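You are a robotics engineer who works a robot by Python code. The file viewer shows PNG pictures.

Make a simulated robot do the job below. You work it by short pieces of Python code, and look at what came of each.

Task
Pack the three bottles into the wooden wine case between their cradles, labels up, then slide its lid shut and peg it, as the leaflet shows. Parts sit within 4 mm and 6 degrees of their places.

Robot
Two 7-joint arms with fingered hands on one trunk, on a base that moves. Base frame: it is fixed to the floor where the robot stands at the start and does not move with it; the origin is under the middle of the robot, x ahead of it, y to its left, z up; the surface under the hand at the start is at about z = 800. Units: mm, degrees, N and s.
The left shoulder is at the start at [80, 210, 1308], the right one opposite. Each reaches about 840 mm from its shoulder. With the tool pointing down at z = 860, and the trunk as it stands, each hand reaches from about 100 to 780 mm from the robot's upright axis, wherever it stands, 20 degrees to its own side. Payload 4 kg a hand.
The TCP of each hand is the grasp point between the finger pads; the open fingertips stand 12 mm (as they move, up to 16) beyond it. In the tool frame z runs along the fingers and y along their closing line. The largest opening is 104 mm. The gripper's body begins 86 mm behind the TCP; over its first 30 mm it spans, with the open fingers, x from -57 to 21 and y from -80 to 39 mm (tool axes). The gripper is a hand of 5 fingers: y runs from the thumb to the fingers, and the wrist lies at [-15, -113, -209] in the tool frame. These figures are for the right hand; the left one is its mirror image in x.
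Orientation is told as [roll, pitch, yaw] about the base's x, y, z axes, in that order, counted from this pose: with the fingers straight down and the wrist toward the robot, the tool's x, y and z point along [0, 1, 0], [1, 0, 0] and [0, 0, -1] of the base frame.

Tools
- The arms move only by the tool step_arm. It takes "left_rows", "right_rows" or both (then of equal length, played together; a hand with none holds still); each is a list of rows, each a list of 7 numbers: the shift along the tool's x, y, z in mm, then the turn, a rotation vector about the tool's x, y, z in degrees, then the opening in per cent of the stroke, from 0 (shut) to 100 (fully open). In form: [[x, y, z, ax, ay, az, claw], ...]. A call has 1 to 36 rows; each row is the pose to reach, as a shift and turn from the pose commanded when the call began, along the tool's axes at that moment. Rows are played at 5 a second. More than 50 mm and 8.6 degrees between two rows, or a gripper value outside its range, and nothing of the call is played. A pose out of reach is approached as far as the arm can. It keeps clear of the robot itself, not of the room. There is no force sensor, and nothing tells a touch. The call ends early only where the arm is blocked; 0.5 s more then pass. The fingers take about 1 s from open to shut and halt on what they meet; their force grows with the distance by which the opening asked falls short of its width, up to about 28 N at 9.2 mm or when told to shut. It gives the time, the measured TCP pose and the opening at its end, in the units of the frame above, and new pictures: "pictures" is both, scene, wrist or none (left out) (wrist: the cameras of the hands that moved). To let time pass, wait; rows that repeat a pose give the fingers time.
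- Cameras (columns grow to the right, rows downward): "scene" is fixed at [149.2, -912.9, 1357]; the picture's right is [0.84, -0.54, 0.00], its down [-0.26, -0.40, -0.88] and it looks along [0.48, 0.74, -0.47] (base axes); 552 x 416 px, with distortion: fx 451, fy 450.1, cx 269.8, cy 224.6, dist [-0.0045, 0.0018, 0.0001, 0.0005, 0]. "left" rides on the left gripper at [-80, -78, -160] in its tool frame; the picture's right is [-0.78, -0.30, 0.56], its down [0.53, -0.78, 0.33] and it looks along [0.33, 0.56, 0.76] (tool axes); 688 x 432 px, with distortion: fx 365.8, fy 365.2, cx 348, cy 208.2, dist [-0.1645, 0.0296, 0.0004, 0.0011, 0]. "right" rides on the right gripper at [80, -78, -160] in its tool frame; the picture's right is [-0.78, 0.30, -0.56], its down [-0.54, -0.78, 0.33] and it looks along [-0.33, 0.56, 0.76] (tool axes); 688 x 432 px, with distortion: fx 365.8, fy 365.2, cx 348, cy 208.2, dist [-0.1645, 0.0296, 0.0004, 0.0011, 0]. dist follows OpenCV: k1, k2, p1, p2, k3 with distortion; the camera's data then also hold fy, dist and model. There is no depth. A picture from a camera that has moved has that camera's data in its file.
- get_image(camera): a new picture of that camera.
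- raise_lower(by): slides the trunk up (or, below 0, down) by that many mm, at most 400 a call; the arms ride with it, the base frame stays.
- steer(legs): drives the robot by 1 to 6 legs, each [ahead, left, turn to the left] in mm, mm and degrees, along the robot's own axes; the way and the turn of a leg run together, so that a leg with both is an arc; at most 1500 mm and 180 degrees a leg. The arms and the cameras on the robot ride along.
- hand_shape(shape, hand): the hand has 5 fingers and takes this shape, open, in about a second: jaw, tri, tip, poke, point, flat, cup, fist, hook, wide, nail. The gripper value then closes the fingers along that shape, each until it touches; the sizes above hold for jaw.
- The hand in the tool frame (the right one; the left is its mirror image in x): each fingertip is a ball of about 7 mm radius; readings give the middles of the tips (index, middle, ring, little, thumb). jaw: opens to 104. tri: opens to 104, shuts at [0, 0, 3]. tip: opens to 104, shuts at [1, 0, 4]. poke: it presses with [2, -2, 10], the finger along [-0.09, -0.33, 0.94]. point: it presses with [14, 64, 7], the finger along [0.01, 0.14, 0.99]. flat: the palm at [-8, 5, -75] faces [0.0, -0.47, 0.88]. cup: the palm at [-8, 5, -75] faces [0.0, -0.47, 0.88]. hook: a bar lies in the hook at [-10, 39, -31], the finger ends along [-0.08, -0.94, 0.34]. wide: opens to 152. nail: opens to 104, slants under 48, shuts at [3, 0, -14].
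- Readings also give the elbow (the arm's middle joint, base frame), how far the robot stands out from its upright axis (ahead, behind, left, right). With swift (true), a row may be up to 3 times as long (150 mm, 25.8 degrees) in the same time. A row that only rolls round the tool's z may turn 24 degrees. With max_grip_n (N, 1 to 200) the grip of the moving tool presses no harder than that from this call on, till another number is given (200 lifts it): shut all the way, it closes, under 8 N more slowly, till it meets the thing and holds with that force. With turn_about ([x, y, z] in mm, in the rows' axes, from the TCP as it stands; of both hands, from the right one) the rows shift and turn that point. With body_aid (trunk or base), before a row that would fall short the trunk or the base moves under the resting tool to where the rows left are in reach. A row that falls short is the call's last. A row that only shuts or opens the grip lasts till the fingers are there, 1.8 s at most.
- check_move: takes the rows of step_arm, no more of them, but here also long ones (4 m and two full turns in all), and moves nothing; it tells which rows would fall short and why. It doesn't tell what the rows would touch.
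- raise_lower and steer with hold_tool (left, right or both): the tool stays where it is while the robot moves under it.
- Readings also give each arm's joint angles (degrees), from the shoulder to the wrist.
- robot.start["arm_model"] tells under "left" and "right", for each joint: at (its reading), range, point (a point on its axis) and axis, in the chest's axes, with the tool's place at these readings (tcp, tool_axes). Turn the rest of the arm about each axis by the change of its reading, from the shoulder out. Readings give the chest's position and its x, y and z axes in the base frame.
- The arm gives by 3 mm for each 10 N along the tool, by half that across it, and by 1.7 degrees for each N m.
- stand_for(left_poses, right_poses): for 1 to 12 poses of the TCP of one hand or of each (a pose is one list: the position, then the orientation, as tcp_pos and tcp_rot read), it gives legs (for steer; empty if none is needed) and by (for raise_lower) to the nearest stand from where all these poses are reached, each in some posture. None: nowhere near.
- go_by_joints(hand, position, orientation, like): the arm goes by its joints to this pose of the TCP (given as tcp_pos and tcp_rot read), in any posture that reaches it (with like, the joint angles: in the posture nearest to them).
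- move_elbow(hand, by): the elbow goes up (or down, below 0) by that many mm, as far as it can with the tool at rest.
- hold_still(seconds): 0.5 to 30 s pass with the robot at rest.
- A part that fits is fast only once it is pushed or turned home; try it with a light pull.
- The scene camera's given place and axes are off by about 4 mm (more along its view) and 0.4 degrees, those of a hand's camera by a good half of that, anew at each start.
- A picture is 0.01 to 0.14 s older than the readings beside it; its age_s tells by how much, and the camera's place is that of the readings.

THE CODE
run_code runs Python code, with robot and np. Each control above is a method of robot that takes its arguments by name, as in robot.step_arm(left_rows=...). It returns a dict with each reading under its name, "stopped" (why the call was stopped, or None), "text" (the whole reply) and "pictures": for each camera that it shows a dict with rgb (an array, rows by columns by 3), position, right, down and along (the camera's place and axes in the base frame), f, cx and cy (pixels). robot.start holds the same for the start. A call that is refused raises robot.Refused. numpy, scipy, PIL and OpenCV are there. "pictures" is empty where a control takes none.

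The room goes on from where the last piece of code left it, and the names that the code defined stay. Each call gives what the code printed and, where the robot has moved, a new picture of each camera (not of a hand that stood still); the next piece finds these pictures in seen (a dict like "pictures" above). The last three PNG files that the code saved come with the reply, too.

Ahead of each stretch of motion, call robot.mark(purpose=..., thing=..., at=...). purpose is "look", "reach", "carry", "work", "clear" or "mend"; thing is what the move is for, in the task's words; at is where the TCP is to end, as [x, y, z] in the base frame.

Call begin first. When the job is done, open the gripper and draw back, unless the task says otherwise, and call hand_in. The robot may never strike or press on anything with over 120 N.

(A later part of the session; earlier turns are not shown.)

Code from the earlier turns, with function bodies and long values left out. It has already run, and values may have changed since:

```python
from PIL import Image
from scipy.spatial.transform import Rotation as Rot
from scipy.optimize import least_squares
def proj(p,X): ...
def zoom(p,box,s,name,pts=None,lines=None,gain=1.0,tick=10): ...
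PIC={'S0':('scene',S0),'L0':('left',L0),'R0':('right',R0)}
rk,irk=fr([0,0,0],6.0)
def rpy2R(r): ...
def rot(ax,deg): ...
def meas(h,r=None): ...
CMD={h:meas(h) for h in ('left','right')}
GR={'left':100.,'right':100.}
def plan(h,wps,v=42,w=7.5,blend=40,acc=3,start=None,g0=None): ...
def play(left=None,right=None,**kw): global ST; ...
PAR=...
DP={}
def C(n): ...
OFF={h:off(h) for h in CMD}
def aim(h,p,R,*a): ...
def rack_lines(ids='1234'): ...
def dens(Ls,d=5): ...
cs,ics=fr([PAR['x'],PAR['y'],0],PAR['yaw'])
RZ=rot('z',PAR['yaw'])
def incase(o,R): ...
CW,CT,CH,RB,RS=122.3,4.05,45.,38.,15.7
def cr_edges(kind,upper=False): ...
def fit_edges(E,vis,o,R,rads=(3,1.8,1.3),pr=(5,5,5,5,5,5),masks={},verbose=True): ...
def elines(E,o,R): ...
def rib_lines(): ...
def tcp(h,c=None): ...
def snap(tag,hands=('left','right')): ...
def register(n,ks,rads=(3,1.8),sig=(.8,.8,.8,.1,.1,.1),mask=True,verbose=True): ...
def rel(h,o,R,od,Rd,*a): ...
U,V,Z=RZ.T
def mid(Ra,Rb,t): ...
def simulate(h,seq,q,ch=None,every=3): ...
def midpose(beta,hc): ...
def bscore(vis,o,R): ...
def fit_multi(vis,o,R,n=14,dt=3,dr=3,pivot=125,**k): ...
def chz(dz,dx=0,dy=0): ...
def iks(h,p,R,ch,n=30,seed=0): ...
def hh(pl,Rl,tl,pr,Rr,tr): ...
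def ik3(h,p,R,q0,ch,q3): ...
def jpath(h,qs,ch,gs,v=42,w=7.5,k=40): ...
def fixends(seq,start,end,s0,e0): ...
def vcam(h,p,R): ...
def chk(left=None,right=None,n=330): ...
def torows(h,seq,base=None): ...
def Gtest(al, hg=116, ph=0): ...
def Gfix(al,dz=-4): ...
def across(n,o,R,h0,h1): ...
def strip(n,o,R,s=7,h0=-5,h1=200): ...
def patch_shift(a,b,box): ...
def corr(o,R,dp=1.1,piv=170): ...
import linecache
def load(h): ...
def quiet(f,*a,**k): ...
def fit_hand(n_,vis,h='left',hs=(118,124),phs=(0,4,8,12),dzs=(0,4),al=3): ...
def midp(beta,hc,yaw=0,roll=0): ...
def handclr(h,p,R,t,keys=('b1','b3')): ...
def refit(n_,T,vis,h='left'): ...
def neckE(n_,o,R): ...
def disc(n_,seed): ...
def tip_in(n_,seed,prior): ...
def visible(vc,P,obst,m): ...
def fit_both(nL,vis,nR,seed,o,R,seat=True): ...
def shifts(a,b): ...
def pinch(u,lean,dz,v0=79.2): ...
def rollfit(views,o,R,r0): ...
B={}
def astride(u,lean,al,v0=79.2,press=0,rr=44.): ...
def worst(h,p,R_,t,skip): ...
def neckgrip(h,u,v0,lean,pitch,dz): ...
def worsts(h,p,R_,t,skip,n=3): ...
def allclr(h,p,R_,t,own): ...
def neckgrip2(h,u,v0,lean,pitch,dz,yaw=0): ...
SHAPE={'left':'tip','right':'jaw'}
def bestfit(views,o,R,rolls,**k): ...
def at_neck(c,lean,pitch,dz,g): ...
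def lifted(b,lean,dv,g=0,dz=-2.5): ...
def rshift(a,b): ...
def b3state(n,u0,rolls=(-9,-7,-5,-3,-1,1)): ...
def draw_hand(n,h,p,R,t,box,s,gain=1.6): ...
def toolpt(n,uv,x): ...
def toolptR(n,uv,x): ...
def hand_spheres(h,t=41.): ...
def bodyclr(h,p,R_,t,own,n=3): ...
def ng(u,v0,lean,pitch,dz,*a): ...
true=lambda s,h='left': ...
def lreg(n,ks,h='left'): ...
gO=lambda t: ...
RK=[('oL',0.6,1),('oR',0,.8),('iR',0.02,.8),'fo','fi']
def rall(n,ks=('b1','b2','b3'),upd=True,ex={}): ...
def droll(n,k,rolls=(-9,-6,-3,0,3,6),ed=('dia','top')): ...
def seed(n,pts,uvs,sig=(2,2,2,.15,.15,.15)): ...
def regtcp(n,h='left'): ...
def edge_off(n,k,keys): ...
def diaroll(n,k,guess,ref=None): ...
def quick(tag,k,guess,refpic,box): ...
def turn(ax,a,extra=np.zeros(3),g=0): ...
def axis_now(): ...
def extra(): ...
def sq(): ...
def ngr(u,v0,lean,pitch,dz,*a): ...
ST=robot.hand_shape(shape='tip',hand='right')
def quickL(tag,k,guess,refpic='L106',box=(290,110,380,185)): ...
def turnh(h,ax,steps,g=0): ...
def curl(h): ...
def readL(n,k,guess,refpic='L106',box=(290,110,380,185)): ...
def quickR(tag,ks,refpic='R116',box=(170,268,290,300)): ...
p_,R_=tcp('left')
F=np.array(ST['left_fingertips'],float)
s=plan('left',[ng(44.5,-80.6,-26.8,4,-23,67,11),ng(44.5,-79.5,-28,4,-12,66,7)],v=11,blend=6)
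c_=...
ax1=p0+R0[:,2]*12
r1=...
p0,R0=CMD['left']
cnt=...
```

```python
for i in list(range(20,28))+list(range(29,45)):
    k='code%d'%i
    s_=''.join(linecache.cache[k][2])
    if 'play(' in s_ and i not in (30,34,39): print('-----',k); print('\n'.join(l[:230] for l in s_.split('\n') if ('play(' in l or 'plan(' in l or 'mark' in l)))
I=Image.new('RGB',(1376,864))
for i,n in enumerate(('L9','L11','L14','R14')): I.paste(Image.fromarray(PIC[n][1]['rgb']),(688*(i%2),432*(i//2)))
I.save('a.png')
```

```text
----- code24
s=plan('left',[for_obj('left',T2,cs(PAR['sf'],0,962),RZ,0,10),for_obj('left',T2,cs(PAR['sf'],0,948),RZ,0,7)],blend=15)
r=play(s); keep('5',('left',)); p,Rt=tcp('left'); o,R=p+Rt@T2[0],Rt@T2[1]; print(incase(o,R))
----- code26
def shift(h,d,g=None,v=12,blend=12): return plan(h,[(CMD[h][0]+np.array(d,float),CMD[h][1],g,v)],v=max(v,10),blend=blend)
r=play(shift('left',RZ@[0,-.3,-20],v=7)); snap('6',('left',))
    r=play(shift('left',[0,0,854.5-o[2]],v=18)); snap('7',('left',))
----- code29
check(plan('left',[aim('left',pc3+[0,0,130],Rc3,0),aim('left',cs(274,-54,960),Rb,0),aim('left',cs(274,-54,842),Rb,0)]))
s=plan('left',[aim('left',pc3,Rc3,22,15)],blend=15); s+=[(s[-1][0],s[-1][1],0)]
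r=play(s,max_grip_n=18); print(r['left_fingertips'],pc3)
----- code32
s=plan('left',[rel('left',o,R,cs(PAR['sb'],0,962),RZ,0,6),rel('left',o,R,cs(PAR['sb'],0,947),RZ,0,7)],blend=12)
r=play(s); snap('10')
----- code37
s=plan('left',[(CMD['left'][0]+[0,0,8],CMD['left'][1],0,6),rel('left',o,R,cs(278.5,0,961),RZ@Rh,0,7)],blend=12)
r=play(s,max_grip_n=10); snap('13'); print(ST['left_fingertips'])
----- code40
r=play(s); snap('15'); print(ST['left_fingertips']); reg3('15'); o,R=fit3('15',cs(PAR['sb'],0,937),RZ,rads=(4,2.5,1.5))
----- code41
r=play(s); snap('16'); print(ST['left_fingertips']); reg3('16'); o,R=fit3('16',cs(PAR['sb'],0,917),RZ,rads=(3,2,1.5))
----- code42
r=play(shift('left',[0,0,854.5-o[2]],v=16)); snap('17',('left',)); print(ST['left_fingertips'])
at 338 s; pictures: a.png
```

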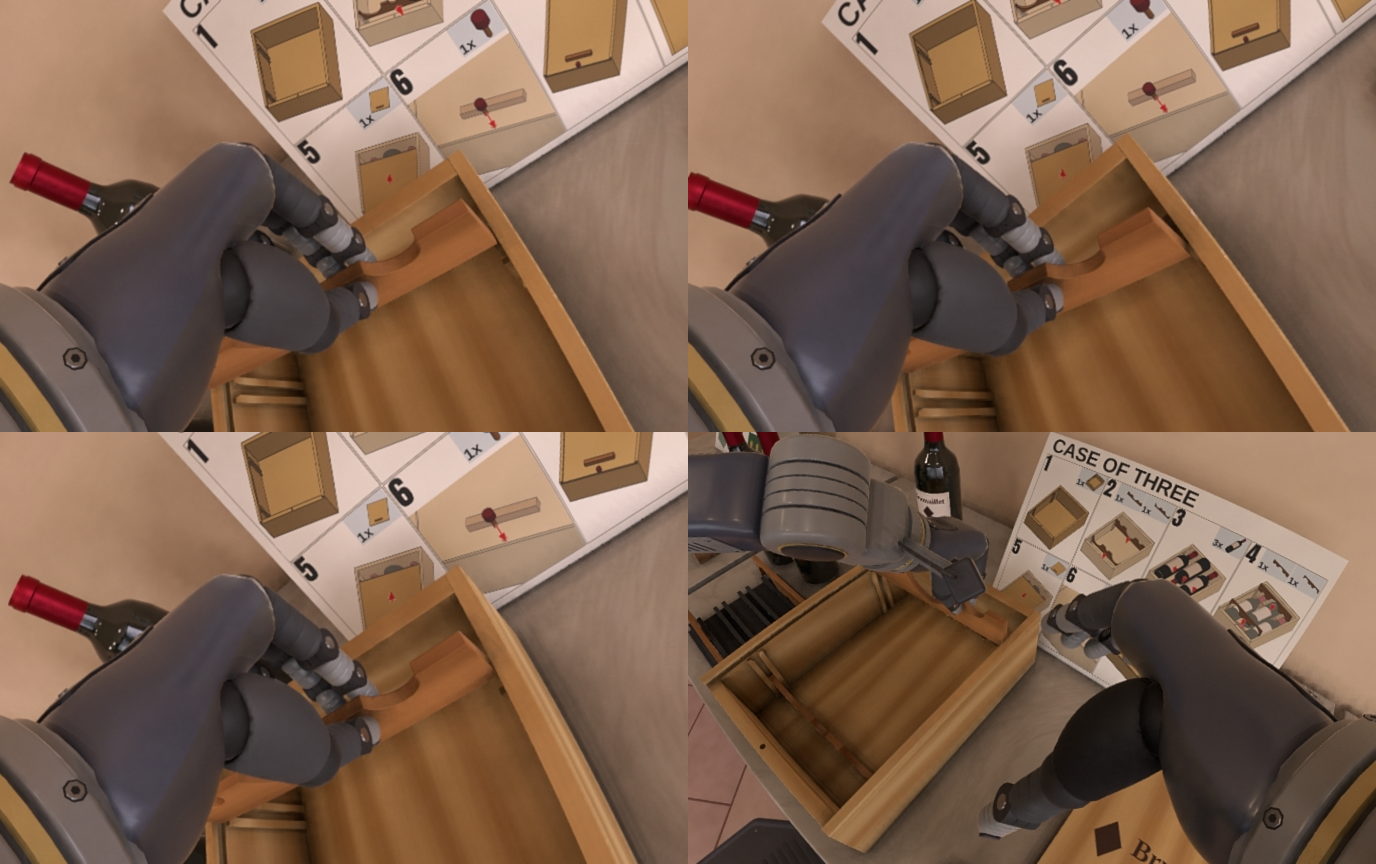

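```python
qL=np.array(ST['left_joint angles'])
pc1=rk(PAR['u1'],PAR['v1']+34,PAR['ct']-8); Rc1=rot('z',PAR['a1'])@rpy2R([0,-4.5,0]); print(pc1,ics(pc1))
w0=ng(44,-80.5,-20,4,-48,66,18); OFF['left']=(np.array([-2.2,0.,1.]),OFF['left'][1]); Rm_=mid(w0[1],Rc1,.12)
s=plan('left',[w0,(cs(46,-35,950),Rm_,60,32),aim('left',pc1+[0,-90,120],mid(w0[1],Rc1,.75),50),aim('left',pc1+[0,0,62],Rc1,45,32)],v=40,blend=24)
for p,R_,g in true(s): print(ics(p).round(0),round(g),bodyclr('left',p,R_,7.5+g*.52,'b1'))
chk(left=s); simulate('left',s,qL)
```

```text
[512.8 210.  844.5] [ 30.3 312.1 844.5]
[ 46. -73. 872.] 66 wallR 2.4@41,3 rib 3.4@41,3 b1 6.5@40,-10
[ 45. -67. 888.] 66 rib 7.2@41,3 wallR 8.2@41,3 b2 13.6@-41,2
[ 45. -57. 910.] 65 wallF 18.1@-42,-8 wallR 20.6@41,3 b2 24.9@-41,2
[ 44. -42. 938.] 61 wallF 25.9@-39,2 wallR 48.9@39,3 b2 49.5@-39,2
[ 42. -16. 952.] 59 wallF 35.3@-38,2 b3 61.9@-38,2 b2 66.1@-38,2
[ 39.  17. 954.] 58 wallF 35.5@-37,2 b3 49.6@-37,2 wallL 69.0@-41,-14
[ 35.  52. 956.] 57 wallF 37.2@-36,2 wallL 44.5@-36,2 b3 48.1@-36,2
[ 32.  86. 957.] 55 wallL 28.1@-36,2 wallF 39.9@-36,2 b3 57.7@-36,2
[ 29. 120. 959.] 54 wallL 31.2@-35,2 wallF 44.0@-35,2 rib 63.3@35,3
[ 25. 155. 961.] 53 wallL 45.7@34,3 wallF 60.2@-34,2 rib 60.8@34,3
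[ 22. 188. 963.] 51 wallL 58.4@34,3 rib 75.1@34,3 wallF 77.6@34,3
[ 20. 221. 962.] 50 wallL 84.0@33,3 wallF 98.0@33,3 b1 99.0@33,-5
[ 22. 249. 947.] 49 c1 86.9@-32,2 b1 99.0@33,-5 wallL 105.6@32,3
[ 25. 275. 930.] 47 c1 70.9@-31,2 b1 99.0@32,-5 table 114.2@-31,2
[ 29. 301. 914.] 46 c1 54.9@-31,2 table 98.0@-31,2 b1 99.0@31,-5
[ 30. 312. 906.] 45 c1 48.3@-30,2 table 91.2@-30,2 b1 99.0@31,-5
16 rows: every row is in reach left 
0 [ 580. -170.  871.] [-71.  22.  57.  75.  36. -65. -80.] 0.0 elb [ 267.   88. 1025.] wr [ 556.    5. 1031.]
3 [ 575. -139.  937.] [-77.  17.  59.  93.  32. -69. -62.] 0.0 elb [ 251.  109. 1018.] wr [ 531.   31. 1098.]
6 [554. -48. 955.] [-82.  -8.  53. 113.  26. -58. -23.] 0.0 elb [ 227.  242. 1013.] wr [ 464.   93. 1124.]
9 [530.  53. 960.] [-67. -27.  38. 127.  12. -56.   8.] 0.0 elb [ 181.  322. 1048.] wr [ 407.  147. 1141.]
12 [515. 147. 946.] [-53. -37.  32. 131.   3. -56.  24.] 0.0 elb [ 125.  336. 1078.] wr [ 380.  187. 1138.]
15 [515. 210. 905.] [-45. -37.  31. 124.  -3. -54.  33.] 0.0 elb [ 104.  319. 1080.] wr [ 384.  211. 1105.]
at 338 s; pictures: scene
```

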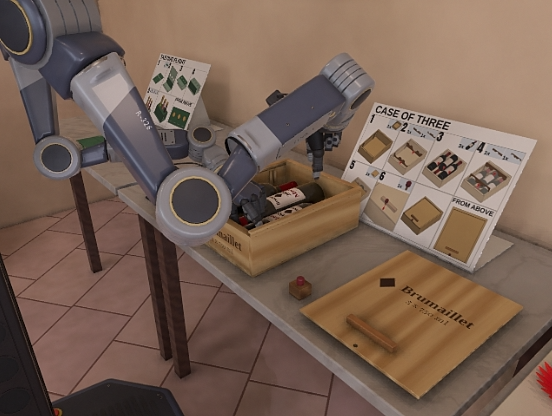

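```python
robot.mark(purpose='reach',thing='upper back cradle',at=pc1.round(0).tolist())
play(left=s); ST=robot.hand_shape(shape='jaw',hand='left'); SHAPE['left']='jaw'; GR['left']=100; snap('126')
DP['R126']=DP['R116'].copy(); register('R126',RK,rads=(3,1.8),mask=False)
for k in B: B[k]=droll('R126',k,(-3,1,4,7))
zoom(C('L126'),(200,0,688,432),2.6,'a.png',lines=dens(rack_lines('14')),gain=1.5)
```

```text
t 342.6 stopped None
left [513.1 210.1 906.1] [ 0.1 -4.7  6.3] w 47.6 err [-1.9  0.1  0.6] [0.2, -0.03, -0.11] q [-49.1 -40.   31.7 125.3  -4.4 -54.6  37.8] elb [111.3, 339.2, 1089.5]
R126 [-0.42, -0.33, 0.32, 0.02, 0.0, -0.02] [('oL', 21, 0.0), ('oR', 53, -0.0), ('iR', 60, -0.0), ('fo', 59, -0.1), ('fi', 53, 0.1)]
R126 b1 score 35 base [ 22.3 -80.7 851.3] top [317.3 -80.7 851.3] label roll 3.0
R126 b2 score 28 base [316.6  -0.9 851.3] top [ 21.6  -0.9 851.3] label roll 4.5
R126 b3 score 26 base [ 23.1  78.9 851.3] top [318.1  78.9 851.3] label roll 5.5
at 344 s; pictures: scene, left, a.png
```

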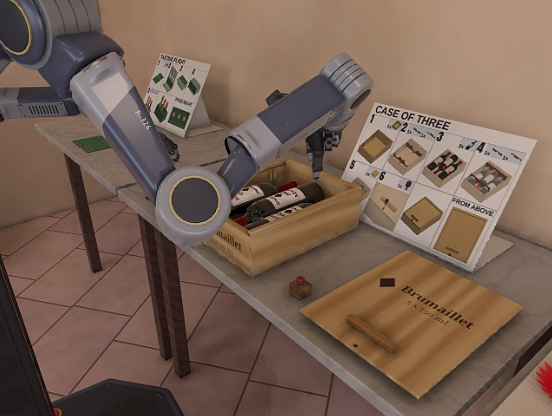

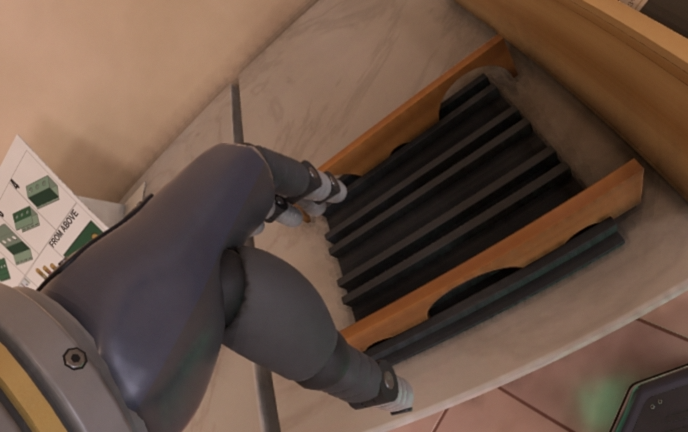

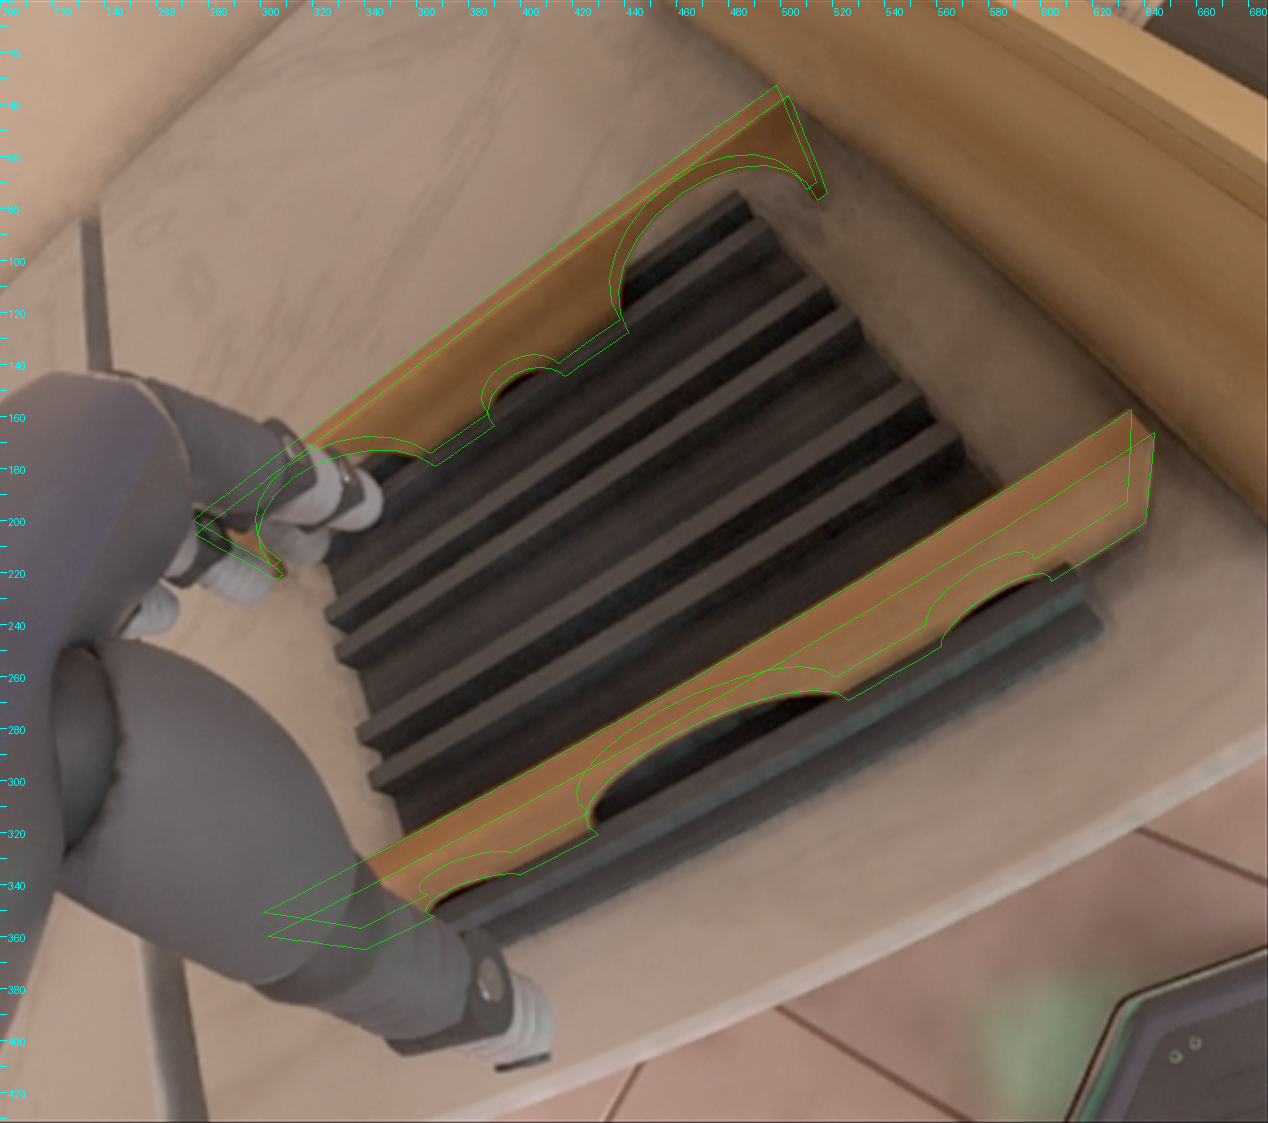

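```python
E1=cr_edges('sBs',True); E4=cr_edges('BsB',True)
o1r,R1r=fit_edges(E1,{'L126':[('flatb',.15,1),('flatf',.15,1),'endRf','capRf','arcf1']},rk(PAR['u1'],PAR['v1'],PAR['ct']-45),rot('z',PAR['a1']),pr=(2,2,1,.3,1,.4)); print(irk(o1r).round(1),Rot.from_matrix(R1r).as_rotvec(degrees=True).round(2))
s=plan('left',[aim('left',pc1+[0,0,30],Rc1,30,14),aim('left',pc1,Rc1,22,14)],v=16,blend=12); s+=[(s[-1][0],s[-1][1],0)]
play(left=s,max_grip_n=10); print(ST['left_fingertips'],pc1)
Rb1=rot('z',PAR['yaw'])@rpy2R([0,-4.5,0]); tgt=cs(PAR['sb'],34,958+4)
s=plan('left',[aim('left',pc1+[0,0,25],Rc1,0,18),aim('left',pc1+[12,0,140],Rc1,0),aim('left',cs(190,120,988),Rb1,0),aim('left',tgt+[-6,8,14],Rb1,0),aim('left',tgt,Rb1,0,22)])
print([ (ics(p).round(0).tolist()) for p,_,_ in true(s)]); chk(left=s); simulate('left',s,np.array(ST['left_joint angles']),every=5)
print([hh(p,R_,12,*meas('right'),31)[0] for p,R_,g in true(s)[-6:]])
```

```text
sd [0.27, 0.09, 0.32, 0.26, 0.37, 0.11] [('L126', 'flatb', 60, -0.2), ('L126', 'flatf', 33, 0.6), ('L126', 'endRf', 8, 0.1), ('L126', 'capRf', 3, -0.1), ('L126', 'arcf1', 1, -0.2), ('L126', 'arcf1', 2, 0.1), ('L126', 'arcf1', 3, 0.0), ('L126', 'arcf1', 5, -0.2), ('L126', 'arcf1', 5, -0.3), ('L126', 'arcf1', 5, -0.1), ('L126', 'arcf1', 4, -0.1), ('L126', 'arcf1', 1, 0.1)]
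[532.4 121.4 804.9] [0.5 1.1 6.2]
t 347.4 stopped None
left [513.3 209.8 845.7] [ 0.  -4.7  6.1] w 4.8 err [-1.7 -0.2  2.2] [0.1, -0.05, -0.32] q [-46.9 -38.5  26.6 113.8 -10.8 -44.1  42.4] elb [110.6, 333.3, 1084.2]
[[-6.1, 5.8, 4.5], [10.8, 6.1, 4.4], [27.4, 5.3, 0.5], [43.2, 5.4, -12.4], [-0.2, -14.0, 4.0]] [512.8 210.  844.5]
[[30.0, 312.0, 849.0], [31.0, 312.0, 863.0], [33.0, 312.0, 892.0], [37.0, 311.0, 930.0], [43.0, 308.0, 966.0], [59.0, 289.0, 984.0], [83.0, 258.0, 985.0], [107.0, 227.0, 986.0], [131.0, 195.0, 987.0], [156.0, 164.0, 987.0], [181.0, 132.0, 987.0], [208.0, 103.0, 985.0], [236.0, 75.0, 981.0], [260.0, 50.0, 975.0], [272.0, 37.0, 966.0], [274.0, 34.0, 962.0]]
16 rows: every row is in reach left 
0 [515. 210. 848.] [-47. -38.  27. 114. -10. -45.  42.] 0.0 elb [ 110.  329. 1083.] wr [ 384.  211. 1047.]
5 [546. 191. 983.] [-58. -23.  48. 132.   0. -77.  25.] 0.0 elb [ 171.  290. 1038.] wr [ 415.  191. 1182.]
10 [688.  51. 986.] [-57.  25.  42.  99. -30. -77.  15.] 0.0 elb [ 301.   84. 1032.] wr [ 557.   49. 1186.]
15 [792. -34. 961.] [-48.  45.  37.  63. -43. -62.  25.] 0.0 elb [ 378.   31. 1087.] wr [ 662.  -37. 1160.]
[np.float64(174.7), np.float64(141.4), np.float64(112.7), np.float64(91.7), np.float64(80.6), np.float64(77.6)]
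at 347 s; pictures: scene, left
```

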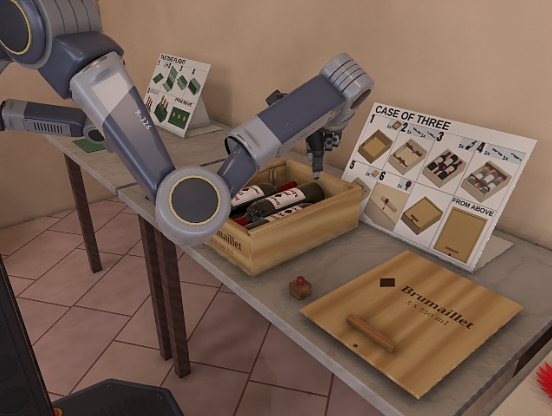

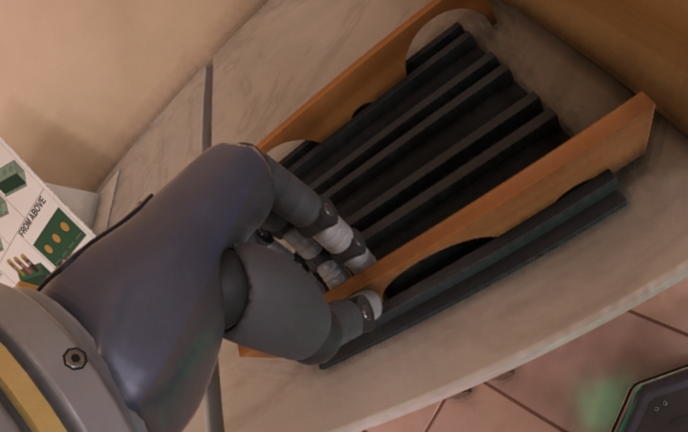

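```python
s=plan('left',[aim('left',pc1+[0,0,25],Rc1,0,18),aim('left',pc1+[12,0,140],Rc1,0),aim('left',cs(190,120,988),Rb1,0),aim('left',tgt+[-4,8,14],Rb1,0),aim('left',tgt+U*2,Rb1,0,22)])
robot.mark(purpose='carry',thing='upper back cradle',at=cs(PAR['sb'],34,891).round(0).tolist())
play(left=s); print(ST['left_fingertips']); snap('127')
p,Rt=tcp('left'); o=p+RZ@np.array([-3,-34,-38.5]); R=RZ
DP['R127']=DP['R126'].copy(); register('R127',[('oL',0,.6),('oR',0,.8),('iR',0.02,.8),'fo','fi'],rads=(3,1.8),mask=False)
zoom(C('L127'),(180,0,688,432),2.6,'a.png',lines=elines(E1,o,R)+rib_lines(),gain=1.4); zoom(C('R127'),(240,0,460,270),4.2,'b.png',lines=elines(E1,o,R),gain=1.5)
```

```text
t 351.7 stopped None
left [791.7 -34.1 960.2] [ 0.  -4.4  7.6] w 4.4 err [-2.8 -0.2 -0.8] [0.07, 0.25, -0.13] q [-50.1  46.   41.3  64.2 -44.1 -61.7  23.3] elb [371.6, 22.2, 1087.1]
[[-6.5, 7.2, 3.9], [10.8, 6.1, 4.4], [28.0, 5.6, 0.1], [42.7, 4.8, -12.1], [0.3, -11.8, 2.4]]
R127 [-0.65, -0.07, 1.25, 0.13, -0.02, -0.01] [('oL', 48, 0.1), ('oR', 60, 0.0), ('iR', 60, -0.1), ('fo', 59, -0.1), ('fi', 54, 0.1)]
at 352 s; pictures: scene, left, a.png, b.png
```

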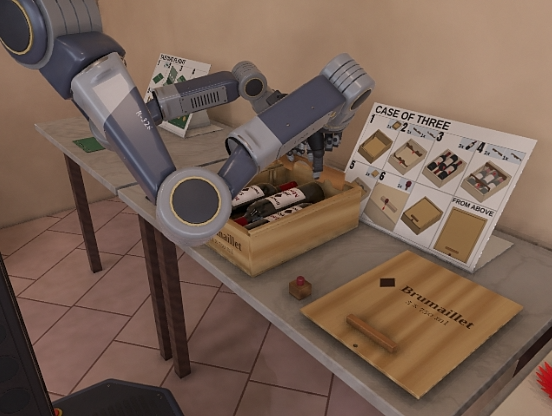

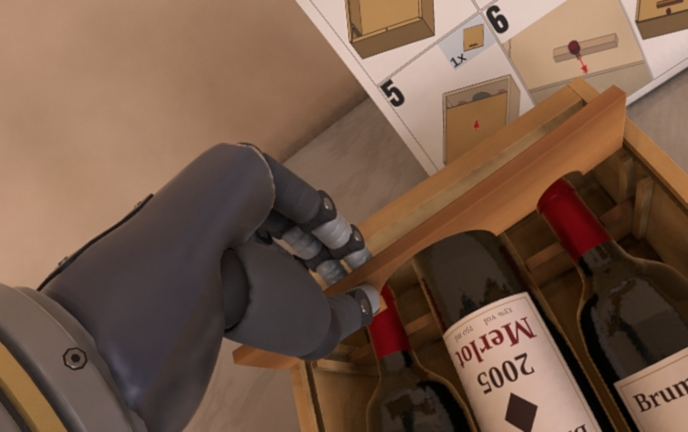

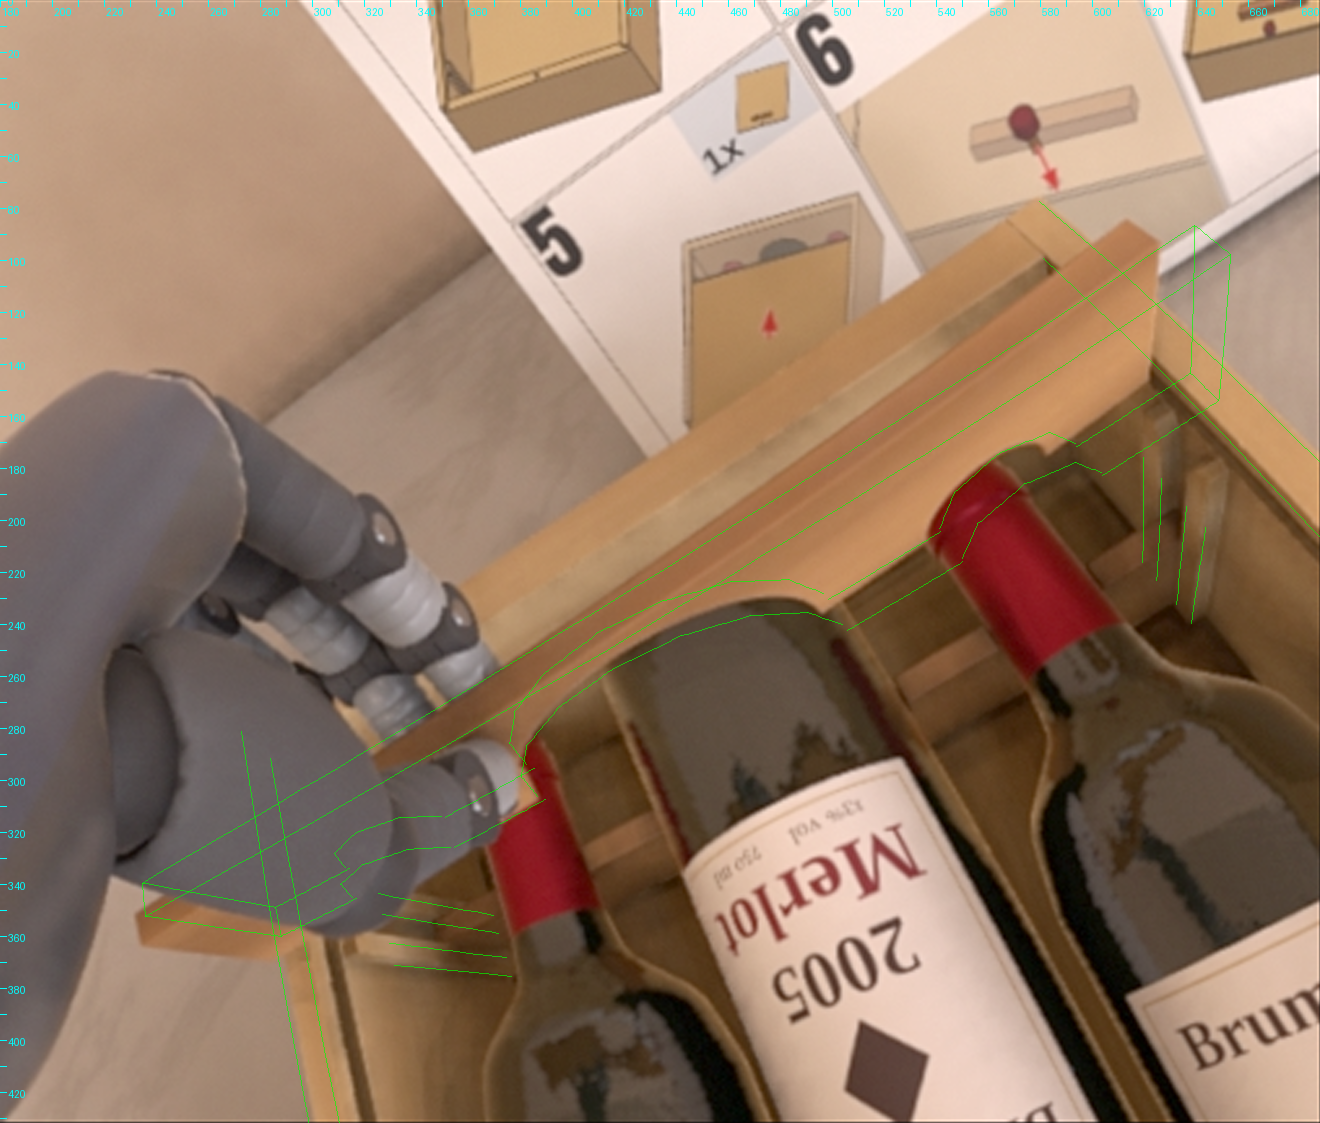

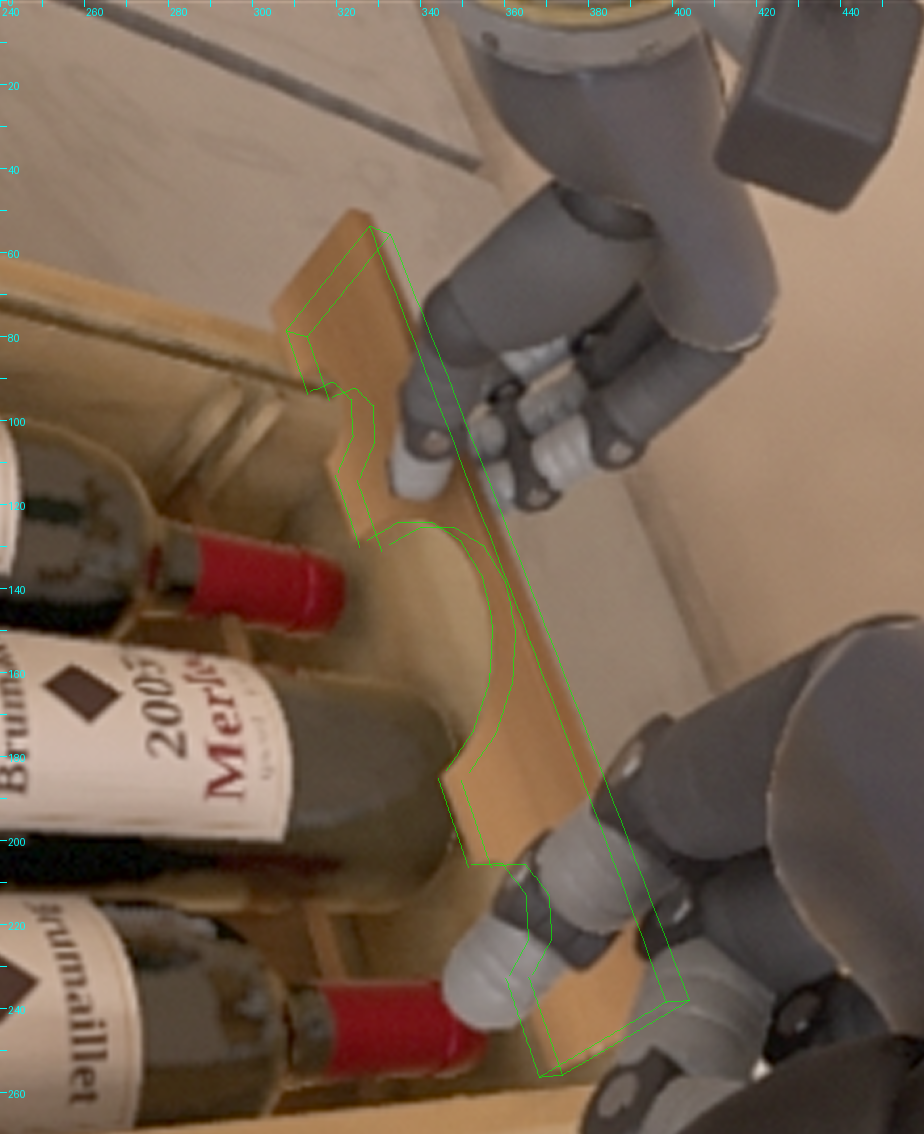

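```python
def fit_pts(obs,o,R,verbose=True):
    def pose(x): return o+x[:3],Rot.from_rotvec(np.radians(x[3:6])).as_matrix()@R
    def res(x):
        oo,RR=pose(x); return np.concatenate([(proj(C(n),oo+np.array([q[0] for q in L],float)@RR.T)-np.array([q[1] for q in L])).ravel() for n,L in obs.items()]+[x/30])
    s_=least_squares(res,np.zeros(6),loss='soft_l1'); 
    if verbose: print('res',np.round(res(s_.x)[:-6],1).tolist())
    return pose(s_.x)
register('L127',[('oR',.55,.8),('iR',.55,.8),('oL',.55,.8),('iL',.55,.8),('oB',.45,.95),'rbR0','rbR1','rbR2','rbR3','rbL0'],rads=(3,2,1.6),mask=True,sig=(1.5,1.5,1.5,.15,.15,.15))
o,R=fit_pts({'L127':[((CT,-CW,45),(613.3,84.3)),((-CT,-CW,45),(625.7,93.7)),((-CT,-CW,0),(622.5,142.5)),((-CT,-38,0),(495,235.5)),((-CT,CW,45),(233.5,362.5))],'R127':[((-CT,CW,45),(323,49.5)),((-CT,CW,0),(304.3,74)),((-CT,64.3,0),(317.5,110)),((-CT,-38,0),(345,184.5))]},o,R); print(incase(o,R))
VL1=[('flatb',.5,1),('flatf',.45,1),'capRf','capLf','endRf','landf2','landf3','arcf1',('endLf',.3,1)]; VR1=['endLf','landf0','landf1',('landf2',0,.7),'arcf1',('flatb',.02,.15),('flatb',.45,.72)]
def fitU(t,E,o,R,VL,VR,rads=(2.5,1.6)):
    o,R=fit_edges(E,{'L'+t:VL,'R'+t:VR},o,R,rads=rads); print(incase(o,R),[ics(o+R@np.array(c)).round(1).tolist() for c in [(0,CW,0),(0,-CW,0)]]); return o,R
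o,R=fitU('127',E1,o,R,VL1,VR1)
zoom(C('L127'),(180,0,688,432),2.6,'a.png',lines=elines(E1,o,R)+rib_lines(),gain=1.4); zoom(C('R127'),(240,0,460,270),4.2,'b.png',lines=elines(E1,o,R)+rib_lines(),gain=1.5)
```

```text
L127 [-0.92, 1.91, -1.74, -0.03, 0.03, -0.08] [('oR', 8, 0.1), ('iR', 9, -0.1), ('oB', 48, -0.0), ('rbR0', 8, 0.2), ('rbR1', 9, -0.1), ('rbR2', 4, -0.1), ('rbR3', 7, -0.0)]
res [-0.2, -0.7, 0.7, -0.2, -0.6, 3.5, -0.0, 0.2, 0.8, 0.1, 0.2, -0.2, -0.0, -0.1, 0.4, 0.2, 0.5, -0.6]
([276.39, 4.2, 919.6], [2.41, -2.41, 4.65])
sd [0.09, 0.07, 0.1, 0.09, 0.14, 0.06] [('L127', 'flatb', 52, -0.3), ('L127', 'flatf', 60, 0.8), ('L127', 'capRf', 4, -0.0), ('L127', 'capLf', 3, 0.3), ('L127', 'endRf', 10, -0.4), ('L127', 'landf2', 12, 0.1), ('L127', 'landf3', 11, 0.1), ('L127', 'arcf1', 1, 1.2), ('L127', 'arcf1', 3, 0.4), ('L127', 'arcf1', 4, -0.1), ('L127', 'arcf1', 6, -0.1), ('L127', 'arcf1', 7, -0.0), ('L127', 'arcf1', 6, 0.0), ('L127', 'arcf1', 4, 0.1), ('L127', 'arcf1', 3, 0.2), ('L127', 'endLf', 9, -0.0), ('R127', 'endLf', 7, -0.1), ('R127', 'landf0', 4, 0.2), ('R127', 'landf1', 4, 0.0), ('R127', 'landf2', 3, -0.2), ('R127', 'arcf1', 2, 0.1), ('R127', 'arcf1', 2, -0.4), ('R127', 'arcf1', 2, -0.2), ('R127', 'arcf1', 2, -0.4), ('R127', 'arcf1', 3, -0.5), ('R127', 'arcf1', 3, -0.1), ('R127', 'arcf1', 3, -0.2), ('R127', 'arcf1', 2, -0.2), ('R127', 'flatb', 5, -0.4), ('R127', 'flatb', 14, -0.7)]
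([275.89, 3.65, 919.26], [3.13, -1.7, 5.32]) [[264.5, 125.2, 925.8], [287.3, -117.9, 912.7]]
at 352 s; pictures: a.png, b.png
```

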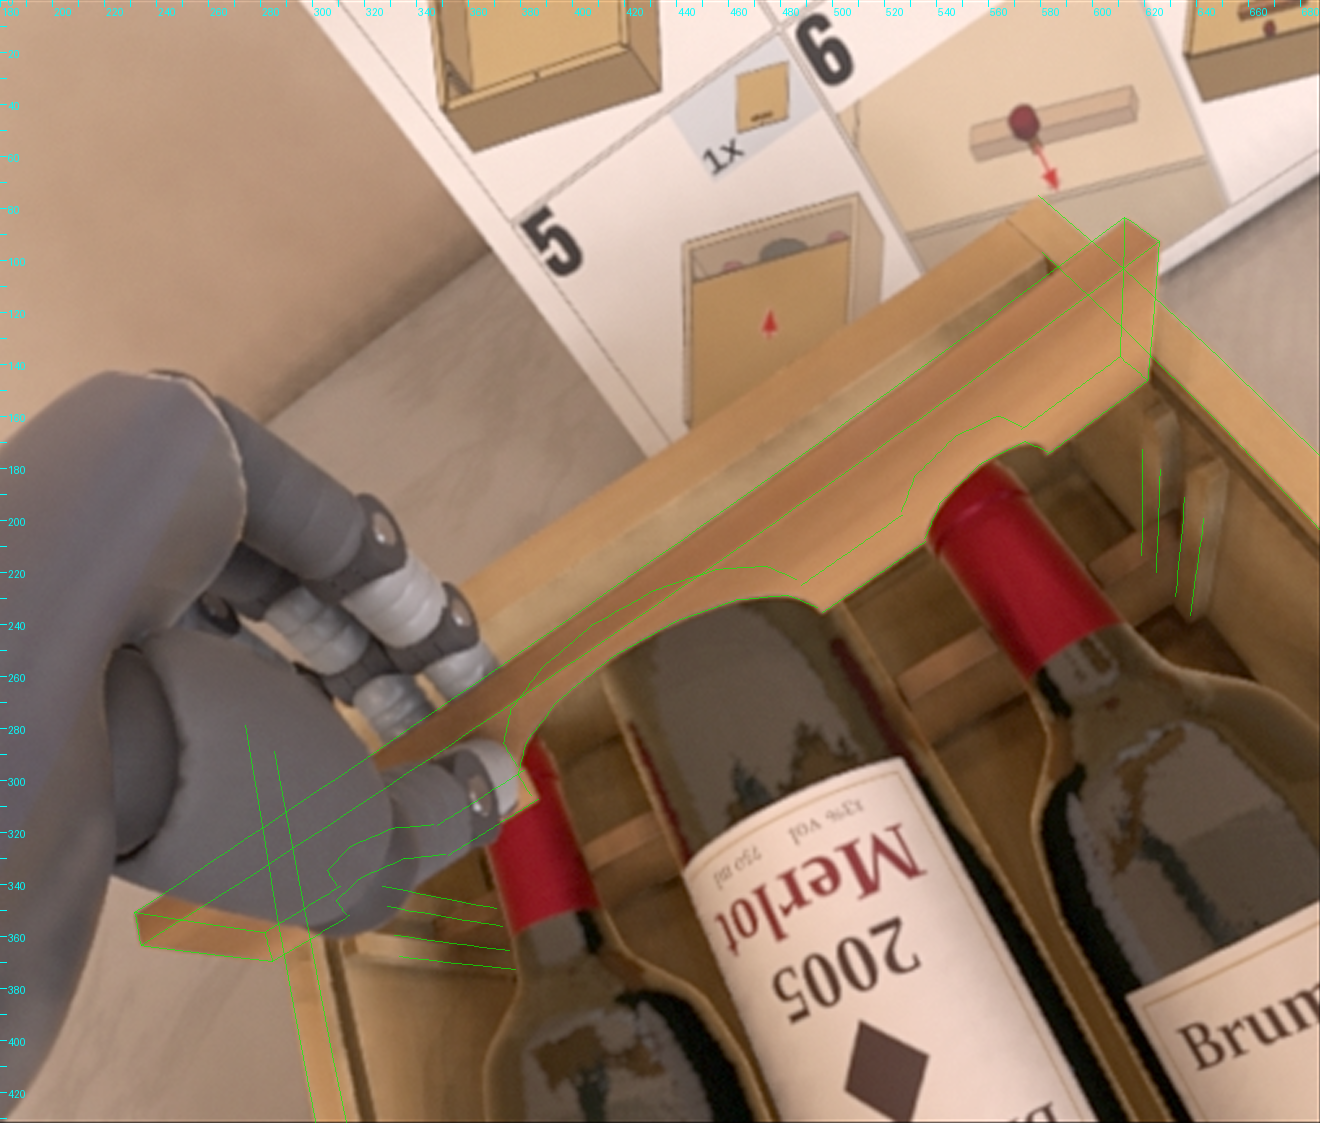

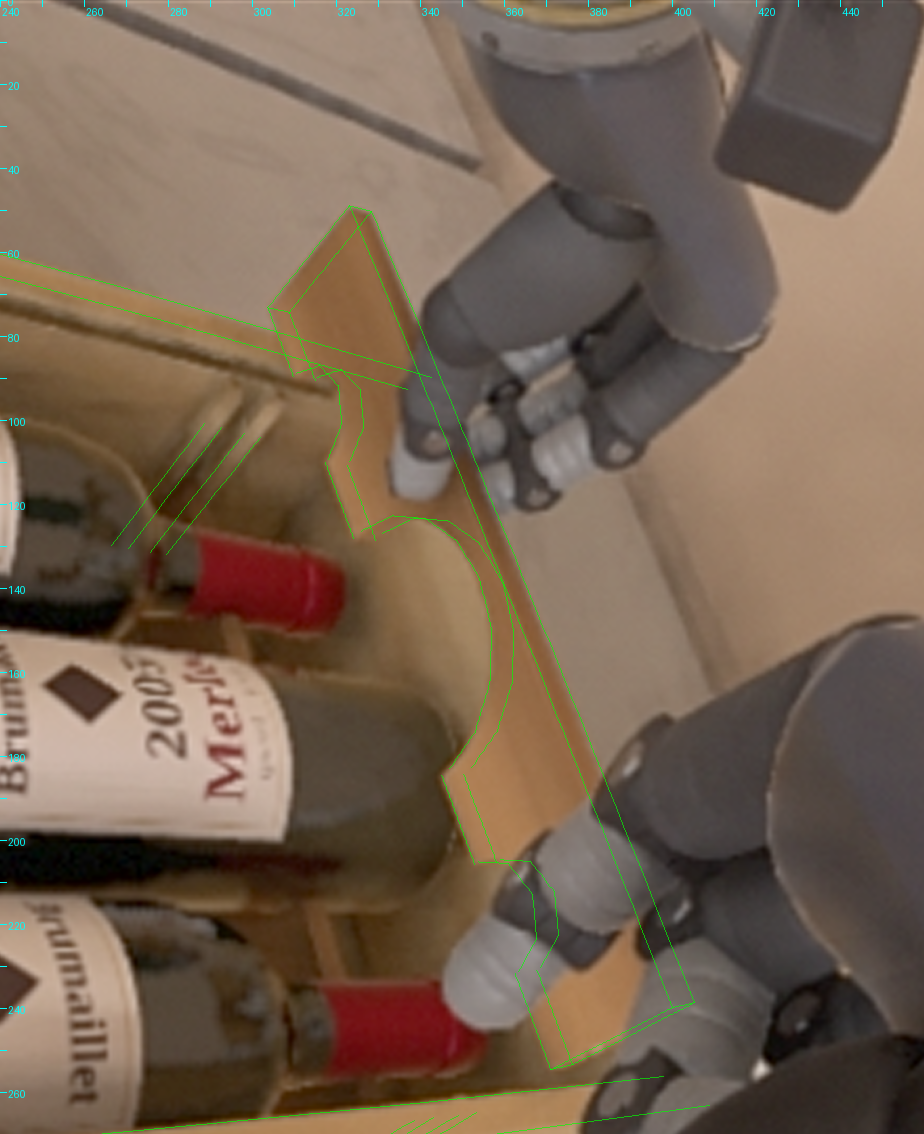

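```python
def regB(t,prevL,prevR):
    DP['L'+t]=DP[prevL].copy(); DP['R'+t]=DP[prevR].copy()
    register('R'+t,[('oL',0,.6),('oR',0,.8),('iR',0.02,.8),'fo','fi'],rads=(3,1.8),mask=False,verbose=False)
    register('L'+t,[('oR',.55,.76),('iR',.55,.78),('oL',.62,.75),('oB',.45,.95),'rbR0','rbR1','rbR2','rbR3'],rads=(3,2,1.6),mask=False,sig=(1.5,1.5,1.5,.15,.15,.15))
s=plan('left',[rel('left',o,R,cs(PAR['sb'],0,918),RZ,0,8)],w=5,blend=10)
play(left=s); print(ST['left_fingertips']); snap('128'); regB('128','L127','R127')
o,R=fitU('128',E1,cs(PAR['sb'],0,918),RZ,VL1,VR1,rads=(5,3,1.6))
zoom(C('L128'),(180,0,688,432),2.6,'a.png',lines=elines(E1,o,R)+rib_lines(),gain=1.4); zoom(C('R128'),(240,0,460,270),4.2,'b.png',lines=elines(E1,o,R)+rib_lines(),gain=1.5)
```

```text
t 352.7 stopped None
left [794.7 -33.3 957.5] [-3.  -2.8  2.6] w 4.4 err [-2.   2.2 -0.4] [0.29, 0.28, -0.01] q [-48.   46.1  42.5  64.7 -36.  -61.   14.5] elb [378.3, 30.3, 1091.8]
[[-6.5, 7.2, 3.9], [10.8, 6.1, 4.4], [28.0, 5.6, 0.1], [42.7, 4.8, -12.1], [0.3, -11.8, 2.4]]
L128 [-0.24, 1.9, -0.9, -0.0, -0.22, -0.09] [('oR', 9, 0.0), ('iR', 13, -0.1), ('oL', 7, 0.0), ('oB', 47, -0.1), ('rbR0', 8, 0.1), ('rbR1', 4, -0.1), ('rbR2', 4, 0.2), ('rbR3', 6, 0.0)]
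sd [0.09, 0.08, 0.11, 0.1, 0.14, 0.05] [('L128', 'flatb', 50, 0.2), ('L128', 'flatf', 34, -0.6), ('L128', 'capRf', 4, -0.6), ('L128', 'capLf', 3, 0.2), ('L128', 'endRf', 9, 0.4), ('L128', 'landf2', 12, -0.1), ('L128', 'landf3', 11, -0.1), ('L128', 'arcf1', 2, 0.5), ('L128', 'arcf1', 5, 0.1), ('L128', 'arcf1', 6, 0.2), ('L128', 'arcf1', 7, 0.2), ('L128', 'arcf1', 6, 0.2), ('L128', 'arcf1', 4, 0.0), ('L128', 'arcf1', 3, 0.3), ('L128', 'endLf', 9, -0.0), ('R128', 'endLf', 7, 0.3), ('R128', 'landf0', 4, -0.1), ('R128', 'landf1', 4, -0.0), ('R128', 'landf2', 3, -0.2), ('R128', 'arcf1', 1, -0.5), ('R128', 'arcf1', 2, -0.5), ('R128', 'arcf1', 2, 0.2), ('R128', 'arcf1', 2, -0.1), ('R128', 'arcf1', 2, -0.3), ('R128', 'arcf1', 3, -0.2), ('R128', 'arcf1', 3, -0.2), ('R128', 'arcf1', 2, -0.3), ('R128', 'flatb', 4, -0.3), ('R128', 'flatb', 13, -0.5)]
([275.64, 0.53, 917.76], [0.46, -0.22, 0.23]) [[275.1, 122.8, 918.7], [276.1, -121.8, 916.8]]
at 353 s; pictures: scene, left, a.png, b.png
```

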